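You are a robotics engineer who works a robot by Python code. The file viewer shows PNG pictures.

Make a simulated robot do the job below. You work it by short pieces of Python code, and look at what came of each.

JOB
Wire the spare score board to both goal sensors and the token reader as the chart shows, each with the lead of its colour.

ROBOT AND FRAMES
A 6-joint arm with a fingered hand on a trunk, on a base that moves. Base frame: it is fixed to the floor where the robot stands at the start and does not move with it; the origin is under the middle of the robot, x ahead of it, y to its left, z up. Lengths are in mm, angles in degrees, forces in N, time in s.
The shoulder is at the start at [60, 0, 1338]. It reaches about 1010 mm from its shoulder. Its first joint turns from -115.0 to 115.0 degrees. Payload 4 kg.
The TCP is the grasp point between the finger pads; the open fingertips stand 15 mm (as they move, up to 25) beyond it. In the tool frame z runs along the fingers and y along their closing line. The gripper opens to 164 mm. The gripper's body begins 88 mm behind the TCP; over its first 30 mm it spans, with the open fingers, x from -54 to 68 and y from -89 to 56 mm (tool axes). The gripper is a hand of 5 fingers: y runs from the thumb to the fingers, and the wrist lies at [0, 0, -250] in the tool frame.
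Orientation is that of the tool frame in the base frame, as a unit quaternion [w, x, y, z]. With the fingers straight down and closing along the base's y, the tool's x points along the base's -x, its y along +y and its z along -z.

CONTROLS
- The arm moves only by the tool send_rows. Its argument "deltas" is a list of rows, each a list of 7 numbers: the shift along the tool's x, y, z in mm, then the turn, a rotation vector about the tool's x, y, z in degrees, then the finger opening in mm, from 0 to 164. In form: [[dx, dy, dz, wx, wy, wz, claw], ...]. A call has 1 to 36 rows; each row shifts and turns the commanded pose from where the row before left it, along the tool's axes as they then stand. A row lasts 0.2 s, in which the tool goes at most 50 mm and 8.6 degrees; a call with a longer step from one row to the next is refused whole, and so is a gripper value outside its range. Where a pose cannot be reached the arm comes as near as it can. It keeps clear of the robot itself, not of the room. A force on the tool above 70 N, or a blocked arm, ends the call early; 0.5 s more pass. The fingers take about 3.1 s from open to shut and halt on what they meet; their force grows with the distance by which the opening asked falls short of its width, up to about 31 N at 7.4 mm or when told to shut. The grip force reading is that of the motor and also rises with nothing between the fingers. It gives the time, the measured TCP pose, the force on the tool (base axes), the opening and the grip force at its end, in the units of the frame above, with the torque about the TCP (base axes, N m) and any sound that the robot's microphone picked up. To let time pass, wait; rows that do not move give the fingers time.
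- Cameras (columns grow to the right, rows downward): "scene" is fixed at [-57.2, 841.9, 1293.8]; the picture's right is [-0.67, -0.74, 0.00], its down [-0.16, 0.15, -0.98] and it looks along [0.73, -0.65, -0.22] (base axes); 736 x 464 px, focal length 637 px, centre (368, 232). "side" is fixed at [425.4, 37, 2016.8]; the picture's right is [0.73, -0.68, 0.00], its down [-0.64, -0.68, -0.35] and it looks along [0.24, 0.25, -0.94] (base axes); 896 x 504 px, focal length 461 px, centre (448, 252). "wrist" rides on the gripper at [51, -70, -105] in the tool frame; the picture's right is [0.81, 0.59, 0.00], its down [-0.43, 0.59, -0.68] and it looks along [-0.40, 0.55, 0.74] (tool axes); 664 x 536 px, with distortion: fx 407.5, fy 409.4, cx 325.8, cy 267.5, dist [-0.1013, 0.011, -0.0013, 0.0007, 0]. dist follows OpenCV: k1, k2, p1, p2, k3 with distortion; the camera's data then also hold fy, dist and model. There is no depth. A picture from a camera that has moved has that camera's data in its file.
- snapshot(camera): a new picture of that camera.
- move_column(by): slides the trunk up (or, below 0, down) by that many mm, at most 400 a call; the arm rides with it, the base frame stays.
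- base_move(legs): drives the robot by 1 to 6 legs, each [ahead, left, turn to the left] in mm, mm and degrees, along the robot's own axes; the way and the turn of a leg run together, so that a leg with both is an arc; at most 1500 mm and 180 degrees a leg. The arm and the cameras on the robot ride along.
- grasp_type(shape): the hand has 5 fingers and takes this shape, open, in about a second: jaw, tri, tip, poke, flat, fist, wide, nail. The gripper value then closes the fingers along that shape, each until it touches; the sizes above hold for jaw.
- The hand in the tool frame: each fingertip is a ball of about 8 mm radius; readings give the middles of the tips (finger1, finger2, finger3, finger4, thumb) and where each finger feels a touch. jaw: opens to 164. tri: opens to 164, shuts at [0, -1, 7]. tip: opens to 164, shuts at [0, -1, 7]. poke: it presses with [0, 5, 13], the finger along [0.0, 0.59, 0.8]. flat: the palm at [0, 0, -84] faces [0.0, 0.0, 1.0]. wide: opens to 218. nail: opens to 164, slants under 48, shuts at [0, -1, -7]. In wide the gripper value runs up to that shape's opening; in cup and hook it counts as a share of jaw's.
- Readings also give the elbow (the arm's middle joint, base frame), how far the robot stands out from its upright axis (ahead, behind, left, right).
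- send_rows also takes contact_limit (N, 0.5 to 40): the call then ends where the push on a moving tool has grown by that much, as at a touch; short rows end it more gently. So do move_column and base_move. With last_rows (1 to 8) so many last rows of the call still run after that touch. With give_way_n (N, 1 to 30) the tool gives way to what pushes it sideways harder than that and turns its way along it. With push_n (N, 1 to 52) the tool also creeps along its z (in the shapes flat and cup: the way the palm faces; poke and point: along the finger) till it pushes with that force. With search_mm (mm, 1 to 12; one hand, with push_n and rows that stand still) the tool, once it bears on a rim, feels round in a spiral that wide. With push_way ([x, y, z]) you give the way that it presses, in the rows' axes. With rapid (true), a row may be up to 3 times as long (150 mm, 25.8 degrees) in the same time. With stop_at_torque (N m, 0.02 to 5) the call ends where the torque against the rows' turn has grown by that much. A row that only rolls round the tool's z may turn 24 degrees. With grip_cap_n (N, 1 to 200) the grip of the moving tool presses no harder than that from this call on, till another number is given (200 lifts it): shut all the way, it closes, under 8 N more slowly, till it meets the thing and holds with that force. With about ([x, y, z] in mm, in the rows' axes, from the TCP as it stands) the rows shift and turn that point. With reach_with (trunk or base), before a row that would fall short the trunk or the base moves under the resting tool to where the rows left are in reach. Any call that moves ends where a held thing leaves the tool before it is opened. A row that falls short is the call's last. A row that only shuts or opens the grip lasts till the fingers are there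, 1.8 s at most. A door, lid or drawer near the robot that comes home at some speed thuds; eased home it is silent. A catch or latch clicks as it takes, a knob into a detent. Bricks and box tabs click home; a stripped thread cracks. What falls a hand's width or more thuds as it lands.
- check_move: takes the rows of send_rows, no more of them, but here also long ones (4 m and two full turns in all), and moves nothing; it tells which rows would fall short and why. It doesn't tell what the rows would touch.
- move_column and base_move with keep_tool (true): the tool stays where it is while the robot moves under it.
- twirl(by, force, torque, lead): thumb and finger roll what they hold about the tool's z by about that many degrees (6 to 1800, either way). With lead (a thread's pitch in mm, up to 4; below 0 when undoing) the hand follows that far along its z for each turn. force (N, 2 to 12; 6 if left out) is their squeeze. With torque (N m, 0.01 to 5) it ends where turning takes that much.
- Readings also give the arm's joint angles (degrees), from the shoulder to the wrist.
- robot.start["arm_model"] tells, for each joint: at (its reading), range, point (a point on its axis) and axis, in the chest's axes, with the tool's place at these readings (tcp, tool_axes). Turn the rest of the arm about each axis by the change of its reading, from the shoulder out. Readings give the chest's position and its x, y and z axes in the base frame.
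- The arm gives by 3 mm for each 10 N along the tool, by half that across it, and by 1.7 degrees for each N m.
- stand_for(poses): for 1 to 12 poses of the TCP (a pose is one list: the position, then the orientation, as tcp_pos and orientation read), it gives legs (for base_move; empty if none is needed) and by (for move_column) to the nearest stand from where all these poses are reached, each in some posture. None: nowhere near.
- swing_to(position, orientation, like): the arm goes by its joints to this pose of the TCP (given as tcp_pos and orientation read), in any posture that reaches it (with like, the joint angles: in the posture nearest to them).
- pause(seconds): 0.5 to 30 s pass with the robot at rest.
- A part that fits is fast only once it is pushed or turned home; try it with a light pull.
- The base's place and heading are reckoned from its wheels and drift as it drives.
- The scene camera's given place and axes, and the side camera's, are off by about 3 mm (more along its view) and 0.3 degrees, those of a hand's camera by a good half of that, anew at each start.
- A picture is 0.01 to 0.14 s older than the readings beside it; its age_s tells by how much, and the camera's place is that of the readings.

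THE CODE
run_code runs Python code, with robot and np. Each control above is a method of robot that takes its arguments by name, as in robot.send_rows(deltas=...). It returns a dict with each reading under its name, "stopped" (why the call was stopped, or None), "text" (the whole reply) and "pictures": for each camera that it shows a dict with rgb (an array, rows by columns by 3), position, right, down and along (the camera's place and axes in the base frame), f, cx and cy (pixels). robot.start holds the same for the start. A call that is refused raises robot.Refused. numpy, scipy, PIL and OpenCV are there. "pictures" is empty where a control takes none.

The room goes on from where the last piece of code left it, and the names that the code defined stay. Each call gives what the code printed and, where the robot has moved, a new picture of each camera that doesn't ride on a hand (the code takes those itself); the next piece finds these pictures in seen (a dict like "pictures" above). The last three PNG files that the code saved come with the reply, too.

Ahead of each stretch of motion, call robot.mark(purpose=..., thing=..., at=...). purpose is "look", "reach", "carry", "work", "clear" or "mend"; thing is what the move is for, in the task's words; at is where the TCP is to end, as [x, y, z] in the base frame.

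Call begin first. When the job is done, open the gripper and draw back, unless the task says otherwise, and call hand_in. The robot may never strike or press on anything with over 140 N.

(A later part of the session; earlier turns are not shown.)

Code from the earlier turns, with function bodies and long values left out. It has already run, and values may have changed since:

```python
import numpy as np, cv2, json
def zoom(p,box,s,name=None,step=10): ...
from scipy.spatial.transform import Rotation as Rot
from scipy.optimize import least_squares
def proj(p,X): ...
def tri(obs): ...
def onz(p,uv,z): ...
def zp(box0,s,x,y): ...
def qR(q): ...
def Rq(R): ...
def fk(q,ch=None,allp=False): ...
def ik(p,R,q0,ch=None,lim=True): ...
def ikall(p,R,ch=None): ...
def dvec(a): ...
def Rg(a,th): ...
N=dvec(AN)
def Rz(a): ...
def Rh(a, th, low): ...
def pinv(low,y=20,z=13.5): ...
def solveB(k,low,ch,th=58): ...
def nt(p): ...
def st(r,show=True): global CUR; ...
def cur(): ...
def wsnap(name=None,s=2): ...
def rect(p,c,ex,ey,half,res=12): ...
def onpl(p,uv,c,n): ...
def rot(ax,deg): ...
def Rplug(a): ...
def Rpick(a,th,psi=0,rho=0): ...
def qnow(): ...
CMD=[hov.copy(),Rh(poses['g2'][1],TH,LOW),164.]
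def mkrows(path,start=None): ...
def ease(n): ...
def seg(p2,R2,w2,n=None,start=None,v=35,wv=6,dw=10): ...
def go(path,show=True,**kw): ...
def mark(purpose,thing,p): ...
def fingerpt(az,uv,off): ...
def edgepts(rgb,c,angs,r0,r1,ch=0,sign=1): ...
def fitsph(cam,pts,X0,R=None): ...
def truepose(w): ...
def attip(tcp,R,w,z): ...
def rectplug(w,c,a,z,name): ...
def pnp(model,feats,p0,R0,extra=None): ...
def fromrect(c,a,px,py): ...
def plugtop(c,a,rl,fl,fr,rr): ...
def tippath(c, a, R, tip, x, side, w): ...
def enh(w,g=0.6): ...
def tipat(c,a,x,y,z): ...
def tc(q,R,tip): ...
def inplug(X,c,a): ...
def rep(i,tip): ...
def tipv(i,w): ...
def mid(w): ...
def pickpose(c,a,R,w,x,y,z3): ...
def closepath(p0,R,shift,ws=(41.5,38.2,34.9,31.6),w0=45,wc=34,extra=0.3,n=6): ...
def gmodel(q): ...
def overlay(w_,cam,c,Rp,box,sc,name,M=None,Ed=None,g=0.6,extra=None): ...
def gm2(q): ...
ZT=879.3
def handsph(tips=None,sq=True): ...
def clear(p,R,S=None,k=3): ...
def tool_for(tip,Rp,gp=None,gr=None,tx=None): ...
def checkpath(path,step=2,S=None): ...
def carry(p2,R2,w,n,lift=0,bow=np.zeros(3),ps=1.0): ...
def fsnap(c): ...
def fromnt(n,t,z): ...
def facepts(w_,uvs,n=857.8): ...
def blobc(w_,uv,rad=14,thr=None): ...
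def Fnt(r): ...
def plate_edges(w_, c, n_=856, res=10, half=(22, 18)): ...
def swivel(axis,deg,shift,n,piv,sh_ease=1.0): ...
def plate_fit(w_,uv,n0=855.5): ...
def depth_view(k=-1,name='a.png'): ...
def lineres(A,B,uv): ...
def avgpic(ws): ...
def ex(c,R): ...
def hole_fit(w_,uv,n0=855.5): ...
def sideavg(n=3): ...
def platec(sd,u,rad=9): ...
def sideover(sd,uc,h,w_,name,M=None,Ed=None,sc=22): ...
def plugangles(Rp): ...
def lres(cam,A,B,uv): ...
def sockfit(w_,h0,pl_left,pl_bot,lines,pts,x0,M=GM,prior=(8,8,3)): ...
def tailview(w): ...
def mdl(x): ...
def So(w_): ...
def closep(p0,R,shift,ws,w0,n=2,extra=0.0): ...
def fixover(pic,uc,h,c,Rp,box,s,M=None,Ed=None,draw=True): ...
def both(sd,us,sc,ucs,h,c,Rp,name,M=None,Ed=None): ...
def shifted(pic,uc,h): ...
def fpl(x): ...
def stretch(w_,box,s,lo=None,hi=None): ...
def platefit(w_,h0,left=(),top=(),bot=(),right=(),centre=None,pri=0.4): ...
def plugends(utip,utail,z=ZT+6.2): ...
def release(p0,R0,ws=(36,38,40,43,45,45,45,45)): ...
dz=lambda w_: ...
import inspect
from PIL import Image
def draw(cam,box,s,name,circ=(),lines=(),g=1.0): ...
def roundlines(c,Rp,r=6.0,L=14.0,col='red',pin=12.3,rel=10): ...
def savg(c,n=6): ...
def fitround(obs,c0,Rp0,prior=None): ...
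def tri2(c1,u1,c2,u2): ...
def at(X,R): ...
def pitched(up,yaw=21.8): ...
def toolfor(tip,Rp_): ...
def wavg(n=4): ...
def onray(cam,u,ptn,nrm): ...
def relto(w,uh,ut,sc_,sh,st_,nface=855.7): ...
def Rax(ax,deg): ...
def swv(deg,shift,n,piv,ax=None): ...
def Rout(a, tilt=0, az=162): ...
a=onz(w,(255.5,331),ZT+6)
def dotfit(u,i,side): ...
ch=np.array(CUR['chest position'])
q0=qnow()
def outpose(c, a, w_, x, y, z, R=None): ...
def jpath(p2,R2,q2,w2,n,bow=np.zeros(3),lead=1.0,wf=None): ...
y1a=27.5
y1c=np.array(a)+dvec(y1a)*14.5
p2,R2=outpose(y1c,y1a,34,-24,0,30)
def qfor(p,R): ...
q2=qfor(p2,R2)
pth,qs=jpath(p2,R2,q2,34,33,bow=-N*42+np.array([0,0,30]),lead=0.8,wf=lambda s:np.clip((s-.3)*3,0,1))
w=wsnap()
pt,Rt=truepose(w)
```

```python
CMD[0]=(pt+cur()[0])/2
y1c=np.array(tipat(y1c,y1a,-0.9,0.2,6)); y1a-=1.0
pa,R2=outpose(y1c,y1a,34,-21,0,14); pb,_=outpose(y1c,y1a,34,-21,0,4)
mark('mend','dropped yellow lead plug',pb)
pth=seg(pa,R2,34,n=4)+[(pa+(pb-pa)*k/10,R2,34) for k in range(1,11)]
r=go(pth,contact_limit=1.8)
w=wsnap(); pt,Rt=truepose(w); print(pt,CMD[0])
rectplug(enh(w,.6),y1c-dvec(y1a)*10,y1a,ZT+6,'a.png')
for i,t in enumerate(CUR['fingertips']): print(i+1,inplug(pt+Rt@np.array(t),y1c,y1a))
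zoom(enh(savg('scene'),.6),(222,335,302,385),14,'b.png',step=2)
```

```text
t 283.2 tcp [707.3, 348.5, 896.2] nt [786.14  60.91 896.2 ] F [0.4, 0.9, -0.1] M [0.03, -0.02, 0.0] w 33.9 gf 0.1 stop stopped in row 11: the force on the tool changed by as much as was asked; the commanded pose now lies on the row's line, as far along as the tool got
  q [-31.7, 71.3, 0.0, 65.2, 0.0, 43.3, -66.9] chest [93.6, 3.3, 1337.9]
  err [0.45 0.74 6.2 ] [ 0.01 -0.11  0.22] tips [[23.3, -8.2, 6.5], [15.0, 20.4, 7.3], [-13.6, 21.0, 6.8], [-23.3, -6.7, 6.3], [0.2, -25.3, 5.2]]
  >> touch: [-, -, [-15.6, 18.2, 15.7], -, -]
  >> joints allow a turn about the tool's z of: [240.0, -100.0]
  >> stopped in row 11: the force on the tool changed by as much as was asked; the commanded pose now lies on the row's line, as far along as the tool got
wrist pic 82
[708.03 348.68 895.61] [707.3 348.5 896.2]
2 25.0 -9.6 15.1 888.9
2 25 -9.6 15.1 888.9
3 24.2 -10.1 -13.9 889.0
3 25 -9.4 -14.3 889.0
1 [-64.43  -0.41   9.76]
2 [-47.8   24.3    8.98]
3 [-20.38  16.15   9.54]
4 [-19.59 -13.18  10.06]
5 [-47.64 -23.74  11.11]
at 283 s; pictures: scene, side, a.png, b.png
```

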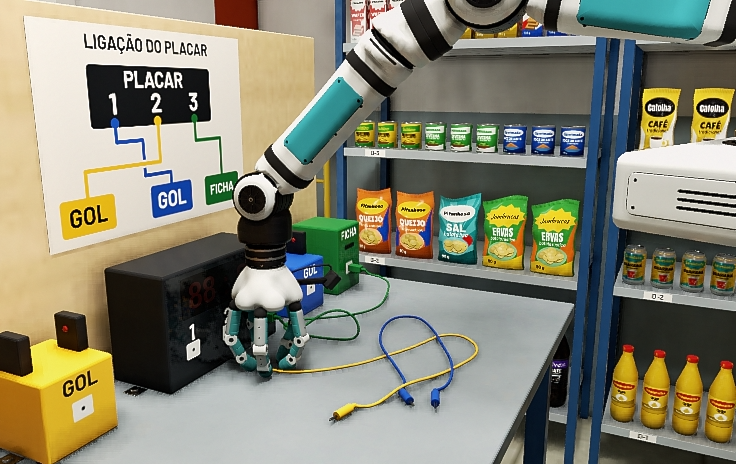

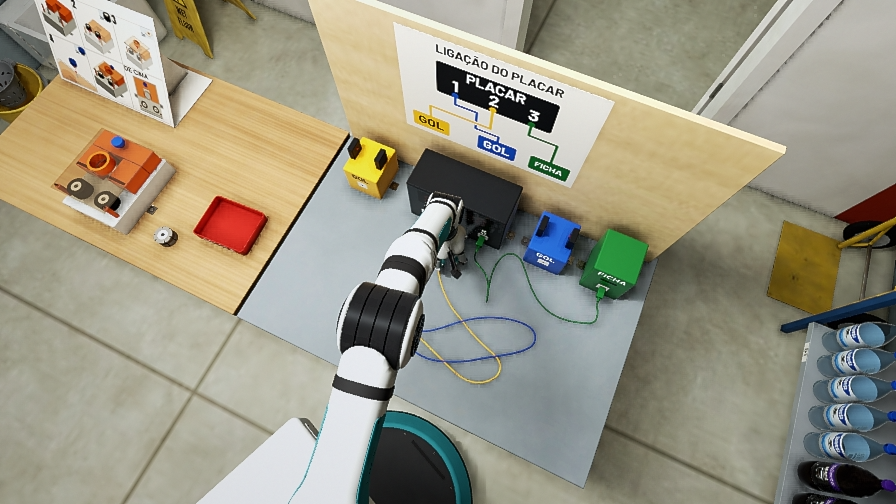

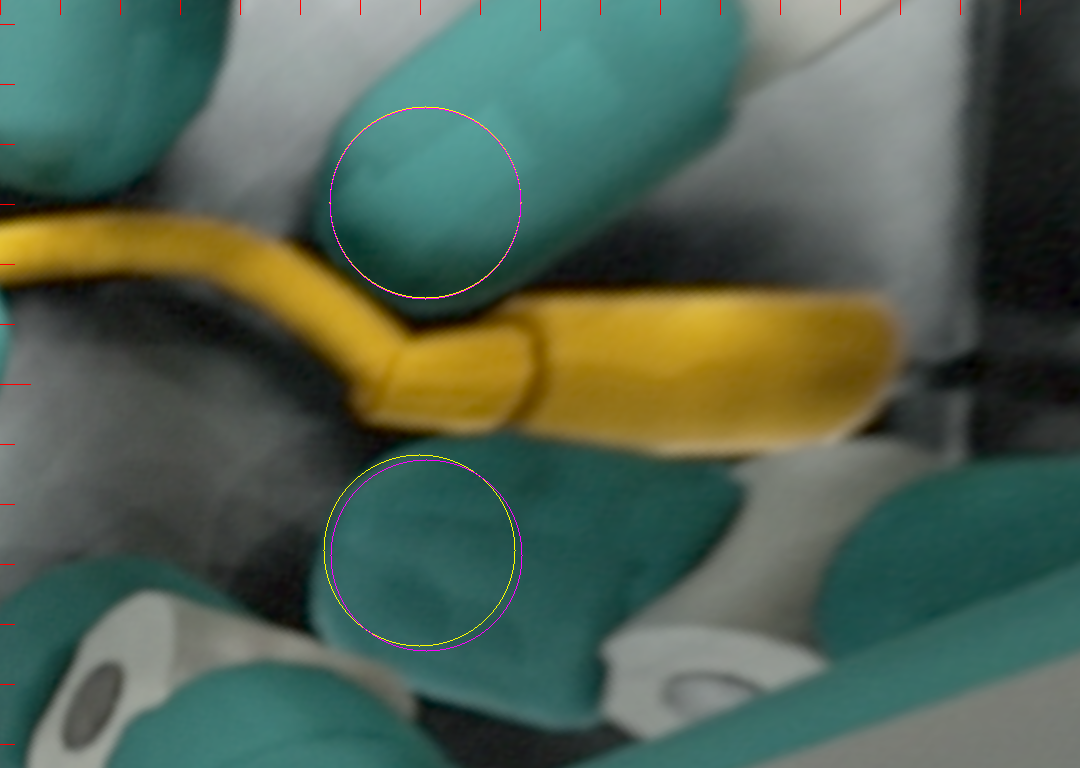

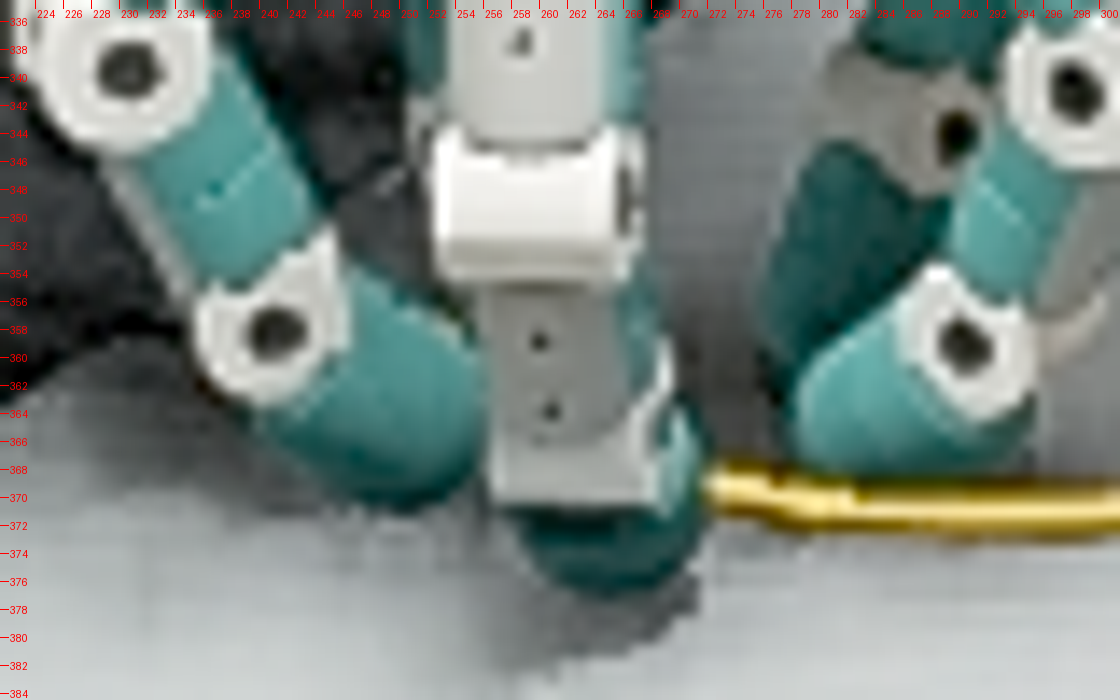

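```python
p0=CMD[0].copy(); R0=CMD[1].copy()
ws=[30.7,27.4,24.1,20.8,17.5,14.2]
pth=[(p0-R0@(mid(w_)-mid(34))+dvec(y1a)*0.8*(k+1)/6-np.array([0,0,0.4]),R0,w_) for k,w_ in enumerate(ws)]
pth+=[pth[-1]]*3
mark('mend','dropped yellow lead plug',pth[-1][0])
r=go(pth,grip_cap_n=8)
w=wsnap(); pt,Rt=truepose(w); print(pt,CMD[0])
rectplug(enh(w,.6),y1c-dvec(y1a)*10,y1a,ZT+6,'a.png')
for i,t in enumerate(CUR['fingertips']): print(i+1,inplug(pt+Rt@np.array(t),y1c,y1a))
ft=np.array(CUR['fingertips']); print('d34',np.linalg.norm(ft[2]-ft[3]))
zoom(enh(savg('scene'),.6),(222,335,302,385),14,'b.png',step=2)
```

```text
t 285.7 tcp [713.9, 351.9, 897.0] nt [793.53  61.61 897.  ] F [-0.3, -0.7, 0.5] M [-0.02, -0.01, -0.02] w 14.5 gf 0.0 stop None
  q [-31.8, 72.7, 0.0, 62.0, 0.0, 45.1, -66.4] chest [93.7, 3.3, 1337.9]
  err [-1.27 -0.56  1.19] [-0.01  0.11 -0.46] tips [[11.5, -4.2, 5.2], [7.4, 9.2, 5.1], [-6.3, 9.1, 5.4], [-11.1, -3.9, 5.1], [-0.3, -13.6, 5.0]]
  >> mean force: [-0.07, 0.11, 0.25]
  >> joints allow a turn about the tool's z of: [240.0, -100.0]
wrist pic 83
[714.32 353.71 896.39] [715.17 352.46 895.81]
2 11.1 -12.9 8.4 889.7
2 25 -1.6 16.6 889.7
3 11.8 -12.4 -5.0 889.7
3 25 -1.7 -12.8 889.7
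1 [-44.11   1.61  11.88]
2 [-36.02  13.05  11.98]
3 [-23.04   8.65  11.69]
4 [-22.56  -5.2   12.  ]
5 [-35.86 -11.02  12.1 ]
d34 13.861096637712327
at 286 s; pictures: scene, side, a.png, b.png
```

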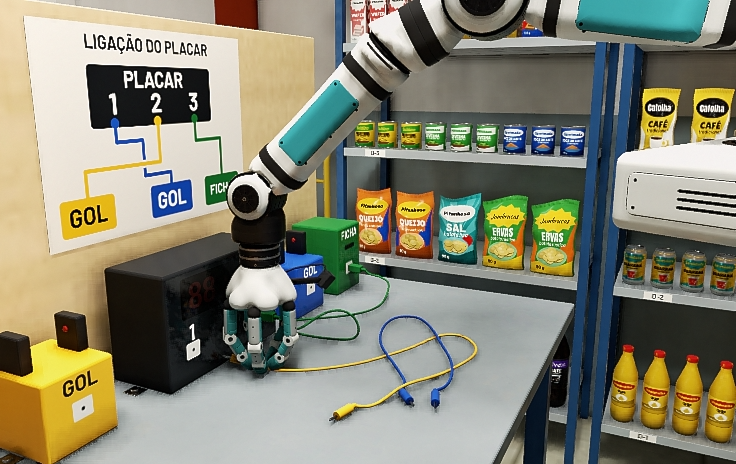

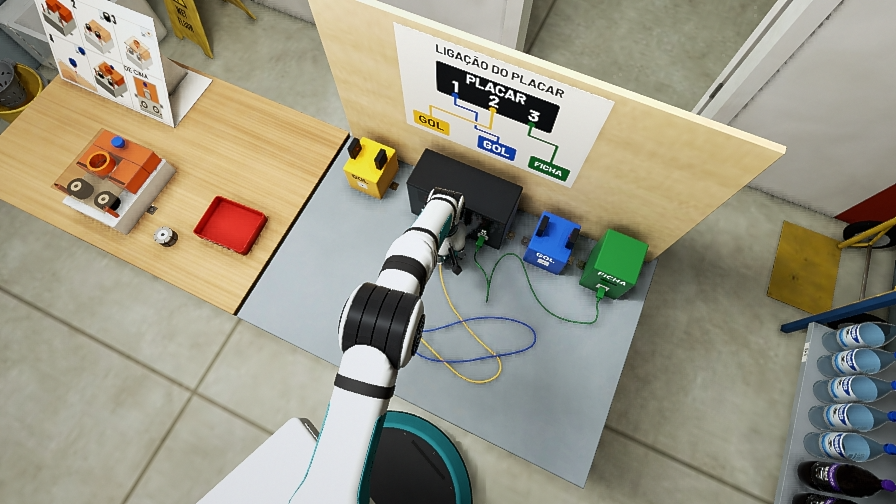

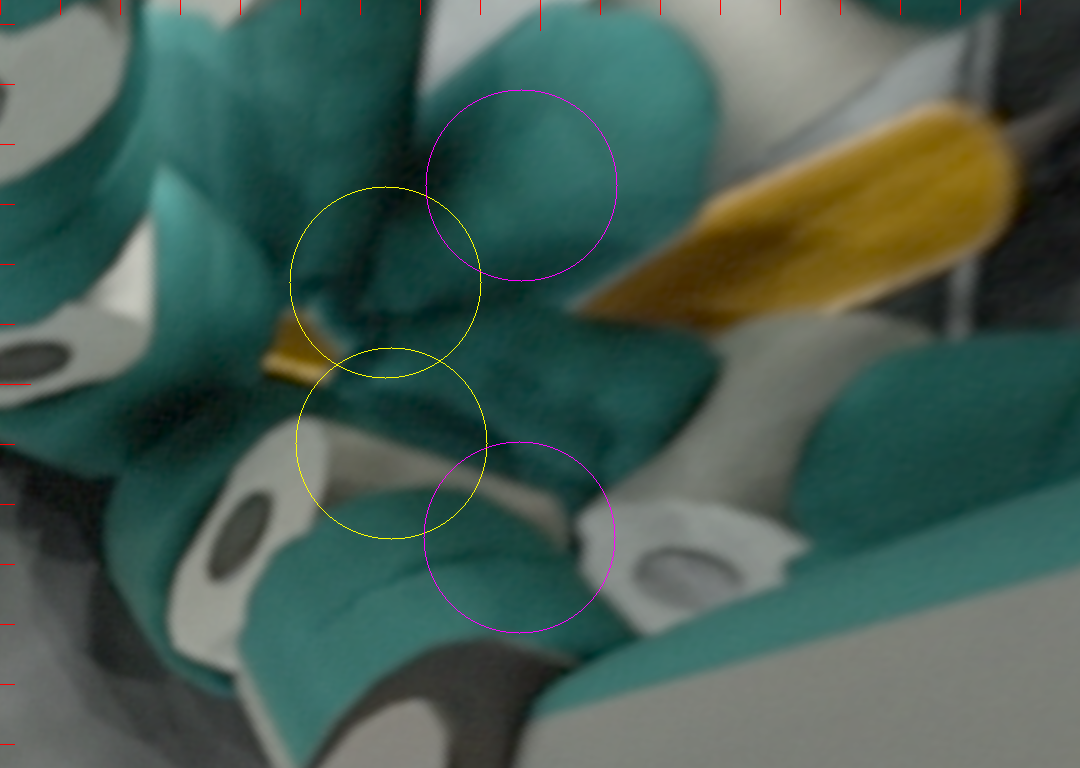

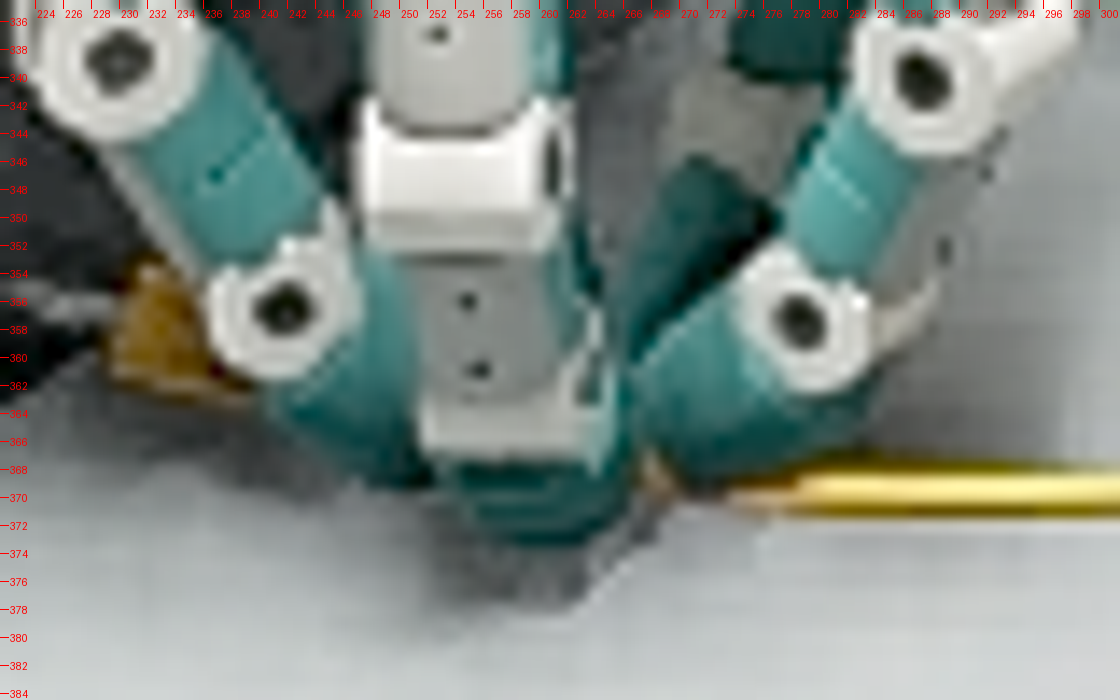

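```python
wa=wavg(6); sca=savg('scene',8)
zoom(enh(wa,.5),(215,200,385,380),6,'a.png',step=10)
zoom(enh(sca,.5),(212,342,262,374),22,'b.png',step=2)
```

```text
at 286 s; pictures: a.png, b.png
```

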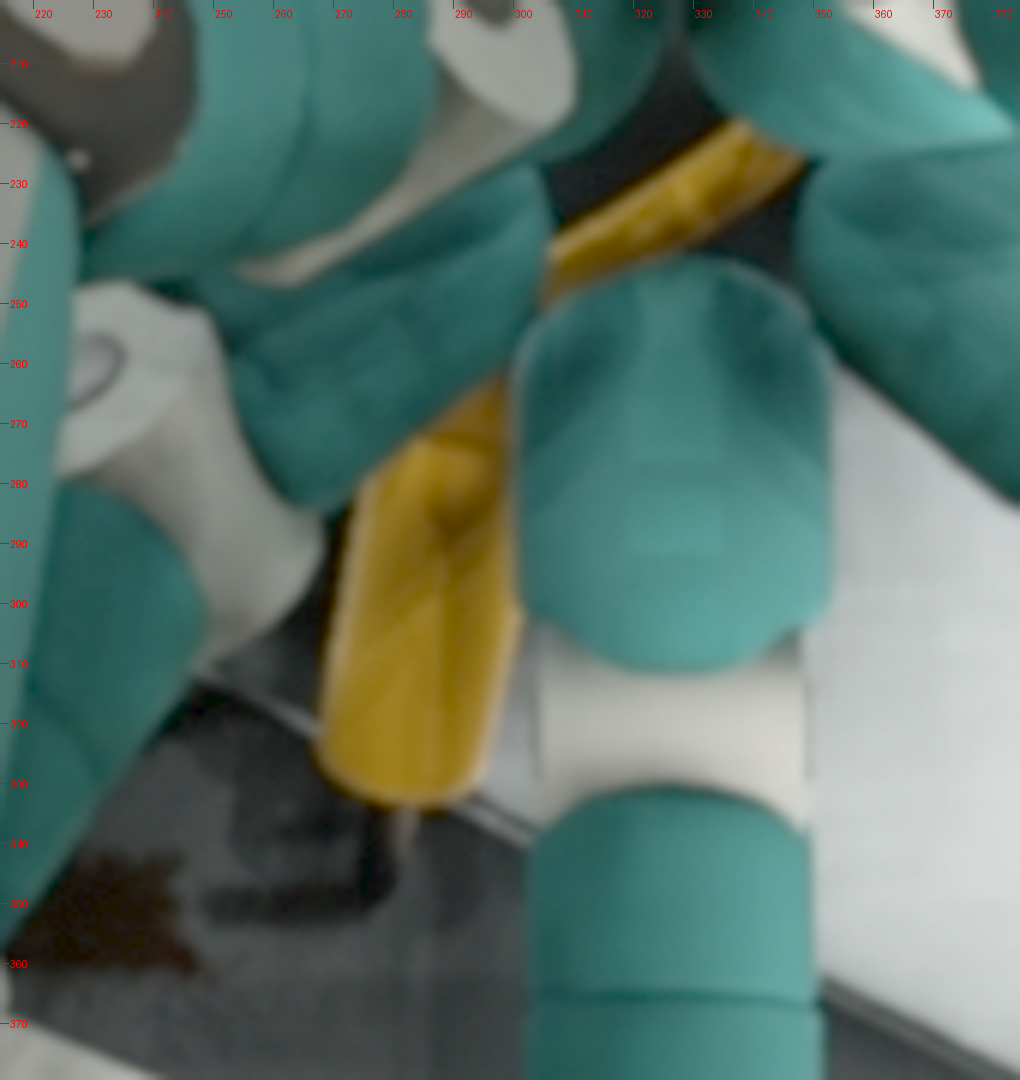

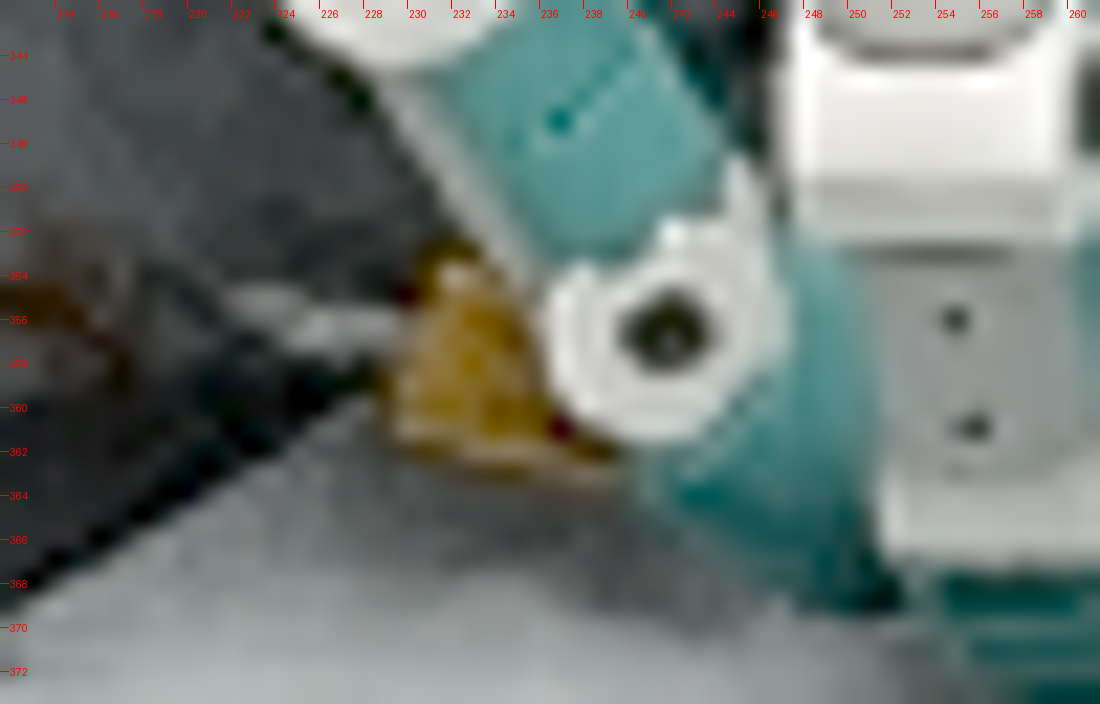

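```python
s=robot.snapshot(camera='wrist'); print({k:v for k,v in s.items() if k not in('pictures',)})
offs=np.array([-4.4,-1.4])
ob=[(w,(26.0,0,0),np.array([277,350.5]),1.),(w,(14,0,0),np.array([281.5,325.5]),1.),(w,(-14,0,0),np.array([288.5,278]),1.5),
    (sca,(26.5,0,0),np.array([221.7,354.8])-offs,.5),(sca,(14,0,0),np.array([230.3,357])-offs,.5)]
c,Rp,f,sdv=fitround(ob,y1c,Rplug(y1a+15))
print(nt(c),inplug(c,y1c,y1a),'pitch',np.degrees(np.arcsin(Rp[2,0])),'yaw',np.degrees(np.arctan2(Rp[1,0],Rp[0,0])),f,sdv)
print('tip',nt(c+Rp[:,0]*26.5),'tail',inplug(c-Rp[:,0]*24,y1c,y1a))
draw(wa,(215,200,385,380),6,'a.png',[(pt+Rt@tipv(i,14.2),8,'magenta') for i in range(5)],roundlines(c,Rp),g=.5);
```

```text
{'stopped': None, 'text': 'taken', 'taken': ''}
[831.49  72.9  890.89] [ 5.69  8.7  11.59] pitch 8.401085838682482 yaw 51.61656409350012 [ 0.46 -1.89 -0.84  3.15  0.57 -1.97  0.21  1.28 -0.48 -1.3 ] [0.41 0.44 0.66 0.03 0.02]
tip [854.23  85.93 894.77] tail [-15.81  -1.38   8.09]
at 286 s; pictures: a.png
```

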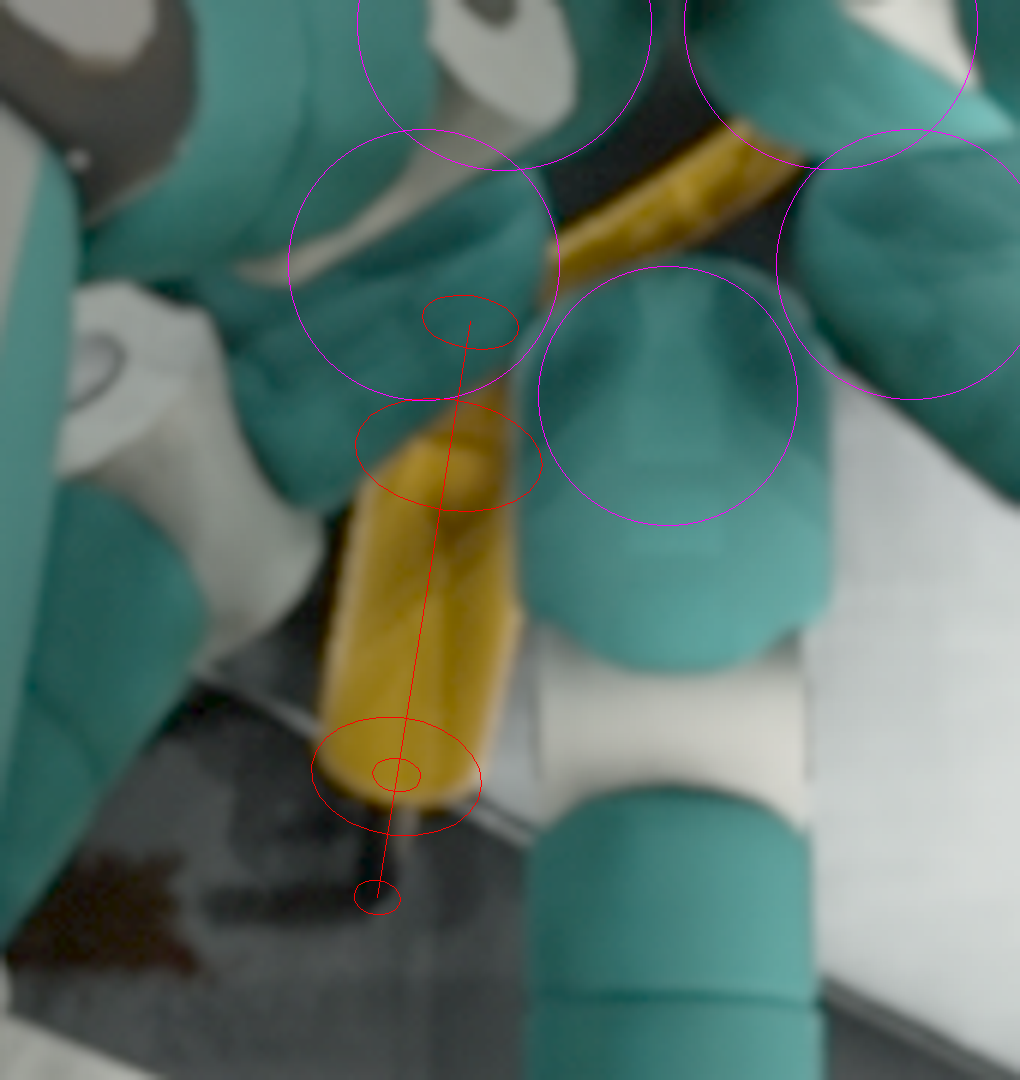

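```python
r=robot.pause(seconds=0.5); st(r); CUR=r
print(r['text'][:700])
w=wsnap(); pt,Rt=truepose(w)
for i,t in enumerate(r['fingertips']): print(i+1,inplug(pt+Rt@np.array(t),y1c,y1a))
zoom(enh(wavg(4),.5),(215,200,385,380),6,'a.png',step=10)
```

```text
t 286.4 tcp [714.0, 352.2, 897.2] nt [793.73  61.86 897.2 ] F [-0.3, 0.6, 0.9] M [0.0, -0.02, 0.02] w 15.0 gf 0.2 stop None
  q [-31.8, 72.7, 0.0, 62.0, 0.0, 45.1, -66.4] chest [93.6, 3.4, 1337.9]
clock: 286.4
tcp_pos: [714.0, 352.2, 897.2]
orientation: [0.0, -0.073, 0.997, 0.0]
ft_force: [-0.3, 0.6, 0.9]
mean force: [-0.07, 0.72, 1.52]
torque: [0.0, -0.02, 0.02]
width: 15.0
finger_force: 0.2
shape: jaw
fingertips: [[15.6, -4.3, 5.7], [8.9, 11.5, 6.1], [-9.9, 13.2, 7.3], [-14.4, -5.3, 6.2], [-0.2, -14.7, 6.1]]
touch: [-, -, [-8.4, 12.1, 16.0], -, -]
joint angles: [-31.8, 72.7, 0.0, 62.0, 0.0, 45.1, -66.4]
elbow: [444.1, 182.6, 1405.9]
trunk travel left (down, up): [-866.0, 124.0]
robot x, y, heading: [90.4, 4.5, -0.0]
stands out: [687.0, 317.0, 410.0, 308.0]
chest position: [93.6, 3.4, 1337.9]
chest axes: [[1.0, 0.0018, -0.0019], [-0.0018, 1.0, -0.0023], [0.0019, 0.0023, 1.0]]
wrist pic 84
1 [-47.75   3.    11.77]
2 [-36.43  15.9   11.38]
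3 [-18.04  11.62  10.21]
4 [-19.58  -7.36  11.31]
5 [-36.01 -11.83  11.39]
at 286 s; pictures: scene, side, a.png
```

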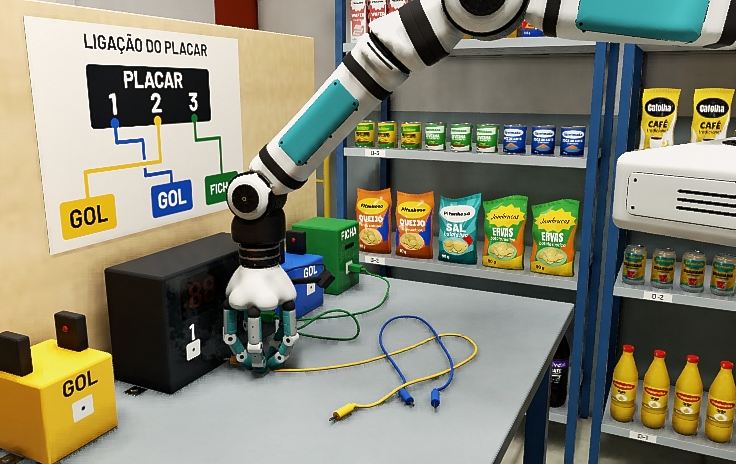

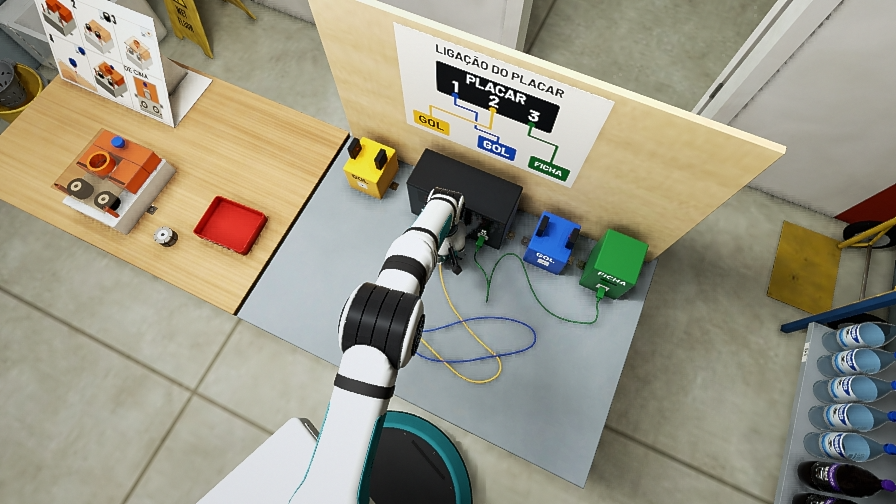

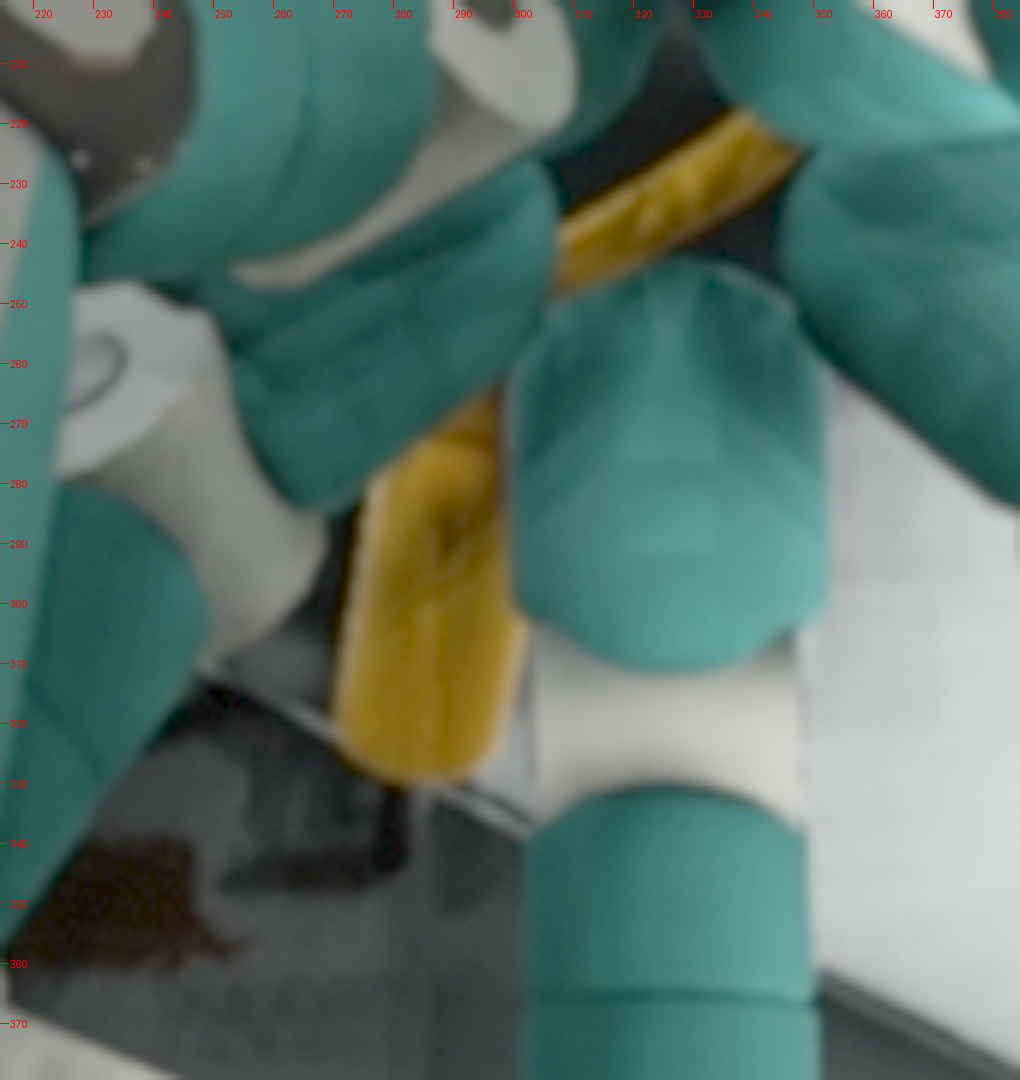

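```python
p0=CMD[0].copy(); R0=CMD[1].copy()
d=-dvec(30)
pth=[(p0-np.array([0,0,.5]),R0,10.9),(p0-np.array([0,0,1.2]),R0,7.6)]+[(p0-np.array([0,0,1.2]),R0,7.6)]*2
pth+=[(p0-np.array([0,0,1.0])+d*s,R0,7.6) for s in (2,6,12,19,26,32,36,38,38)]
mark('mend','dropped yellow lead plug',pth[-1][0])
r=go(pth,grip_cap_n=6)
w=wsnap(); pt,Rt=truepose(w); print(pt,CMD[0])
zoom(enh(w,.5),(200,170,420,440),4,'a.png',step=10)
zoom(enh(savg('scene'),.5),(222,335,322,395),11,'b.png',step=2)
```

```text
t 289.9 tcp [682.7, 333.7, 895.5] nt [757.8  56.3 895.5] F [1.3, 0.0, 2.3] M [0.0, -0.03, -0.01] w 7.8 gf 0.0 stop None
  q [-31.9, 67.3, 0.0, 73.8, 0.0, 38.7, -66.2] chest [93.5, 3.2, 1337.9]
  err [0.44 0.24 0.69] [ 0.   -0.   -0.46] tips [[11.9, -3.3, 7.3], [6.8, 9.9, 6.3], [-7.5, 9.9, 5.6], [-10.4, -3.9, 6.3], [0.6, -11.7, 7.2]]
  >> touch: [-, [5.7, 6.5, 12.6], -, -, -]
  >> joints allow a turn about the tool's z of: [240.0, -100.0]
wrist pic 85
[681.13 334.74 894.61] [682.26 333.46 894.81]
at 290 s; pictures: scene, side, a.png, b.png
```

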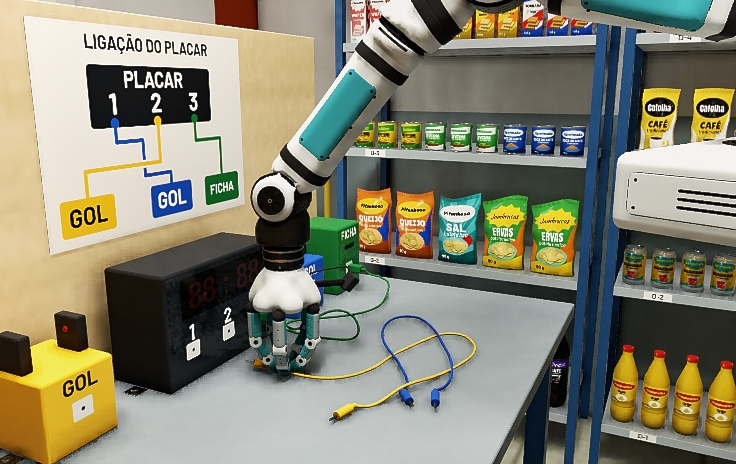

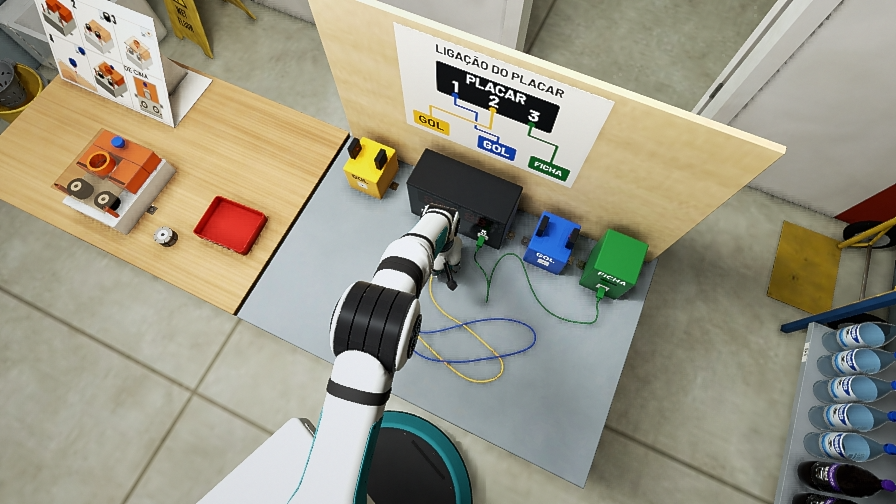

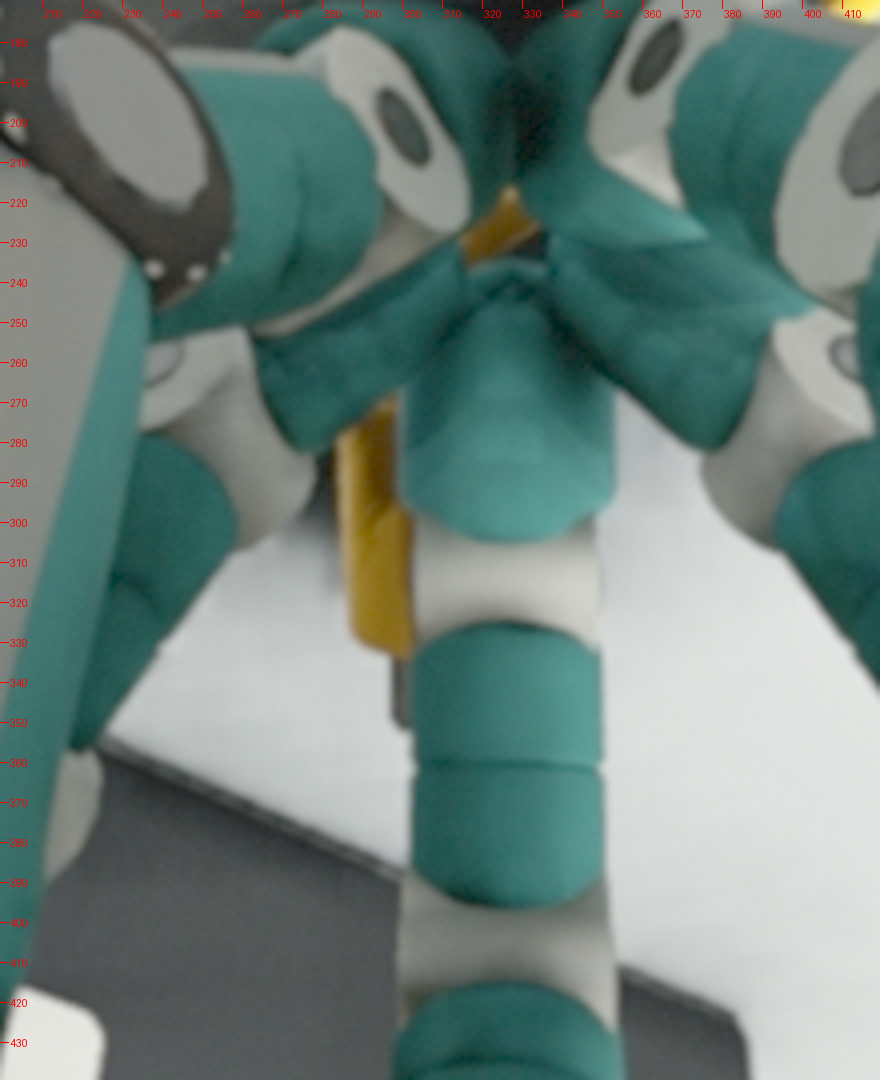

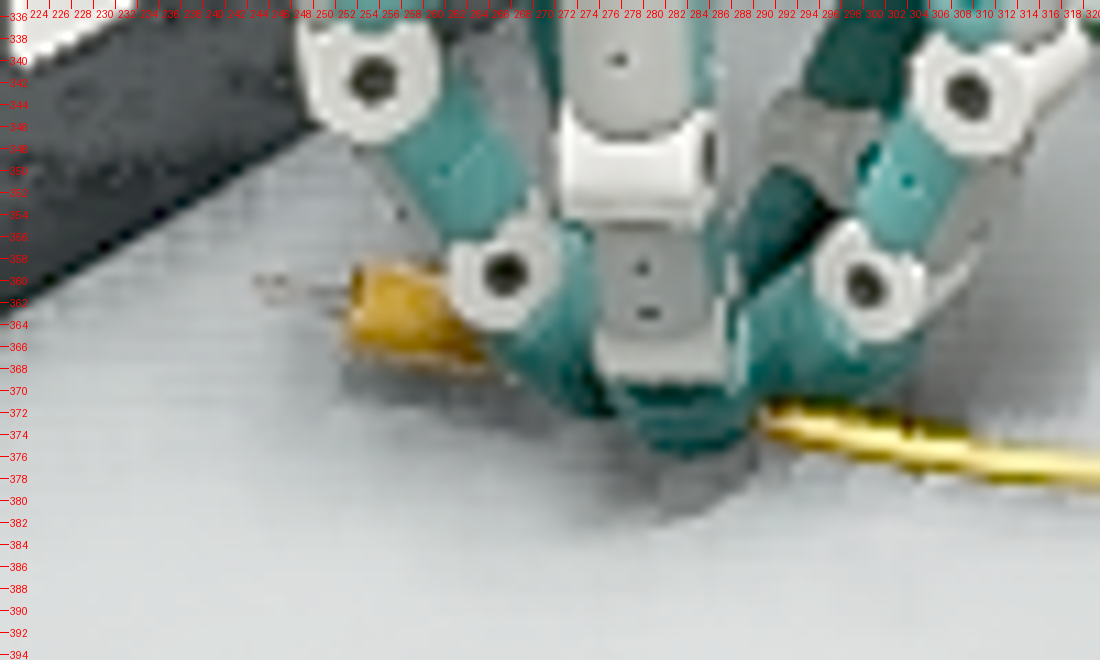

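```python
CMD[0]=(pt+cur()[0])/2
pm=pt+Rt@mid(7.6)
y1a=52.; y1c=np.r_[(pm+dvec(55)*22)[:2],ZT+6]
p2,R2=outpose(y1c,y1a,37,-14,0,24)
pth=[(CMD[0]+np.array([0,0,3]),CMD[1],14),(CMD[0]+np.array([0,0,8]),CMD[1],22)]
pth+=seg(p2,R2,37,n=5,start=pth[-1])+[(p2,R2,37)]
mark('mend','dropped yellow lead plug',p2)
r=go(pth)
w=wsnap(); pt,Rt=truepose(w); print(pt,CMD[0])
rectplug(enh(w,.6),y1c-dvec(y1a)*10,y1a,ZT+7.5,'a.png')
zoom(enh(savg('scene'),.5),(222,335,322,395),11,'b.png',step=2)
```

```text
t 291.9 tcp [680.6, 327.9, 909.7] nt [753.7  51.7 909.7] F [-0.2, -0.2, -0.2] M [0.03, -0.01, 0.01] w 37.3 gf 0.1 stop None
  q [-31.5, 65.1, 0.0, 75.8, 0.2, 38.9, -92.1] chest [93.6, 3.2, 1337.9]
  err [ 0.1  -1.16 -0.3 ] [ 0.11  0.03 -0.39] tips [[25.1, -8.4, 6.5], [15.6, 20.8, 5.6], [-14.8, 20.7, 6.0], [-24.9, -7.2, 7.0], [-0.1, -25.7, 7.4]]
  >> joints allow a turn about the tool's z of: [260.0, -80.0]
wrist pic 86
[679.98 328.69 908.8 ] [680.5  329.06 910.  ]
2 25.4 -5.4 15.0 902.1
2 25 -5.7 14.7 902.1
3 25.9 -5.2 -15.2 902.1
3 25 -5.9 -14.7 902.1
at 292 s; pictures: scene, side, a.png, b.png
```

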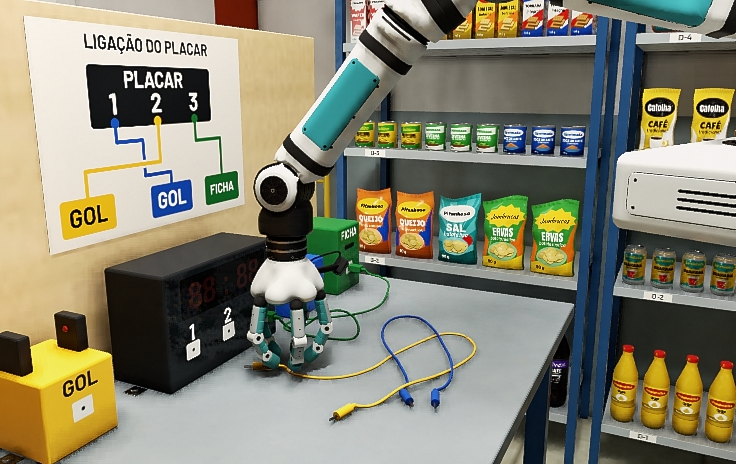

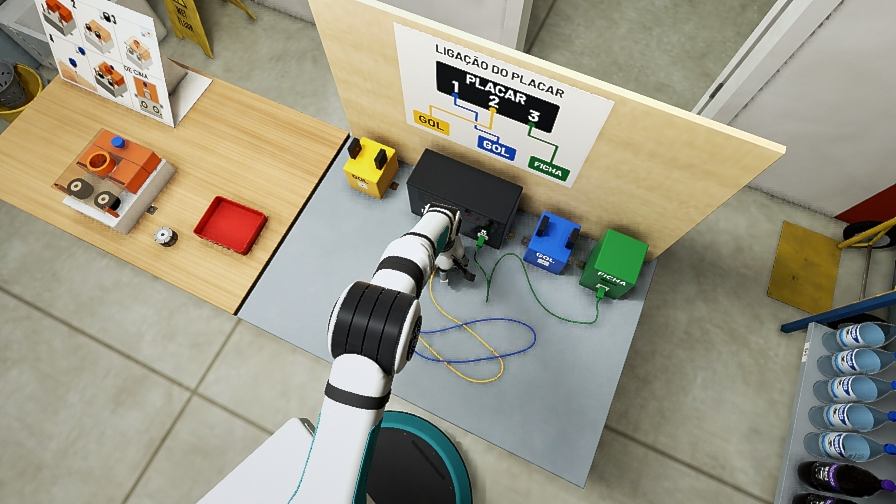

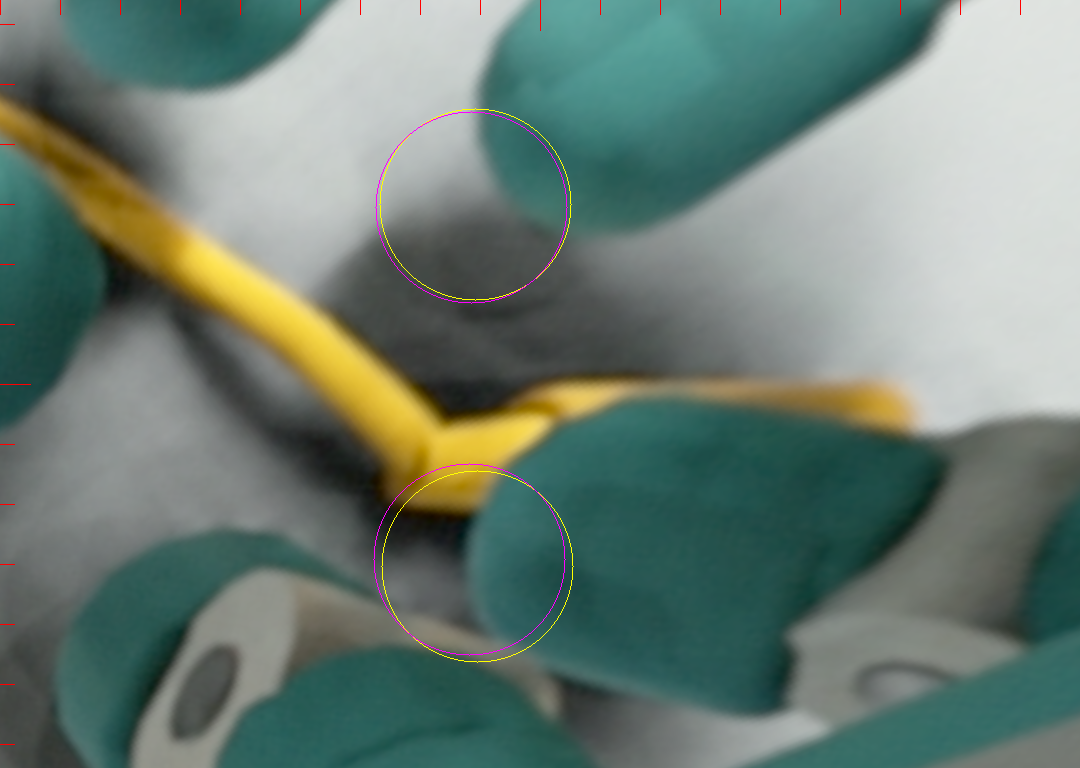

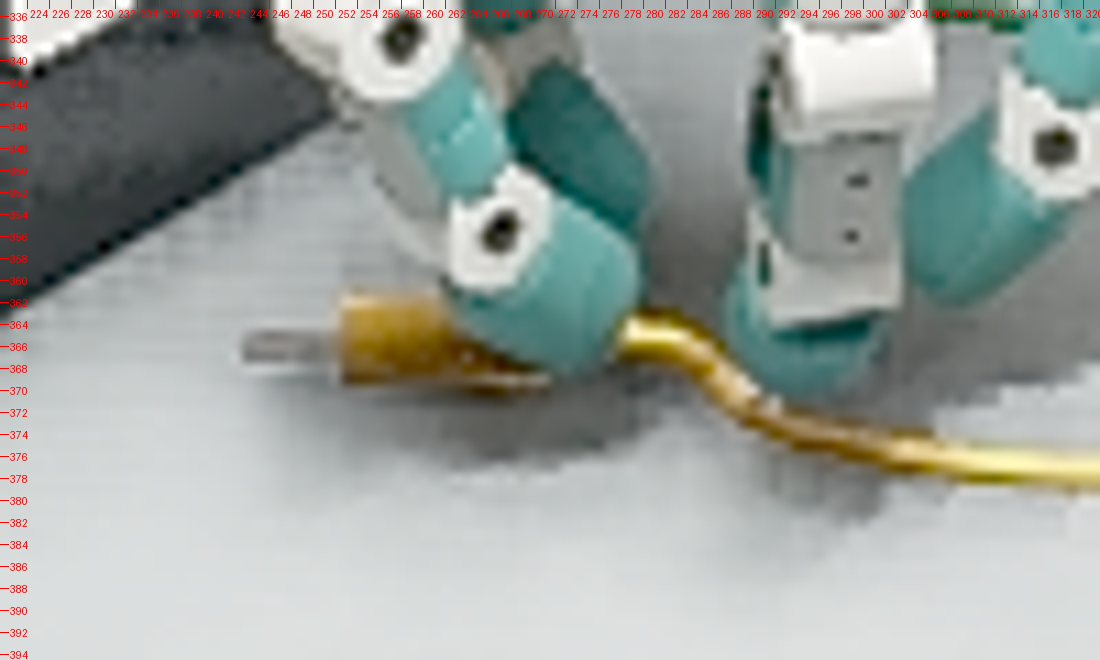

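```python
CMD[0]=(pt+cur()[0])/2
y1c=np.array(tipat(y1c,y1a,2.7,-6.3,6))
pa,R2=outpose(y1c,y1a,37,-10.5,0,17); pb,_=outpose(y1c,y1a,37,-10.5,0,6)
mark('mend','dropped yellow lead plug',pb)
pth=seg(pa,R2,37,n=3)+[(pa+(pb-pa)*k/11,R2,37) for k in range(1,12)]
r=go(pth,contact_limit=2.2)
w=wsnap(); pt,Rt=truepose(w); print(pt,CMD[0])
rectplug(enh(w,.6),y1c-dvec(y1a)*10,y1a,ZT+7.5,'a.png')
for i,t in enumerate(CUR['fingertips']): print(i+1,inplug(pt+Rt@np.array(t),y1c,y1a))
```

```text
t 294.7 tcp [689.3, 330.0, 898.9] nt [762.56  50.42 898.9 ] F [-0.9, -0.2, 2.6] M [0.02, 0.05, 0.0] w 37.0 gf 0.0 stop stopped in row 11: the force on the tool changed by as much as was asked; the commanded pose now lies on the row's line, as far along as the tool got
  q [-31.2, 67.7, 0.0, 72.4, 0.3, 39.9, -92.4] chest [93.0, 2.8, 1336.7]
  err [ 0.02 -0.06  6.9 ] [-0.18  0.19 -0.54] tips [[25.1, -8.4, 6.5], [16.2, 20.6, 7.4], [-16.0, 22.3, 5.8], [-24.9, -7.2, 7.0], [-0.1, -25.7, 7.4]]
  >> joints allow a turn about the tool's z of: [260.0, -80.0]
  >> stopped in row 11: the force on the tool changed by as much as was asked; the commanded pose now lies on the row's line, as far along as the tool got
wrist pic 87
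[688.59 329.95 897.87] [689.3 330.  898.9]
2 27.4 -0.1 16.4 891.2
2 25 -2.1 15.0 891.2
3 25.9 -1.6 -15.0 891.1
3 25 -2.4 -14.4 891.1
1 [-58.93   0.51  12.1 ]
2 [-41.25  25.17  11.21]
3 [-10.19  16.52  12.76]
4 [-11.15 -14.27  11.52]
5 [-40.55 -23.91  11.15]
at 295 s; pictures: scene, side, a.png
```

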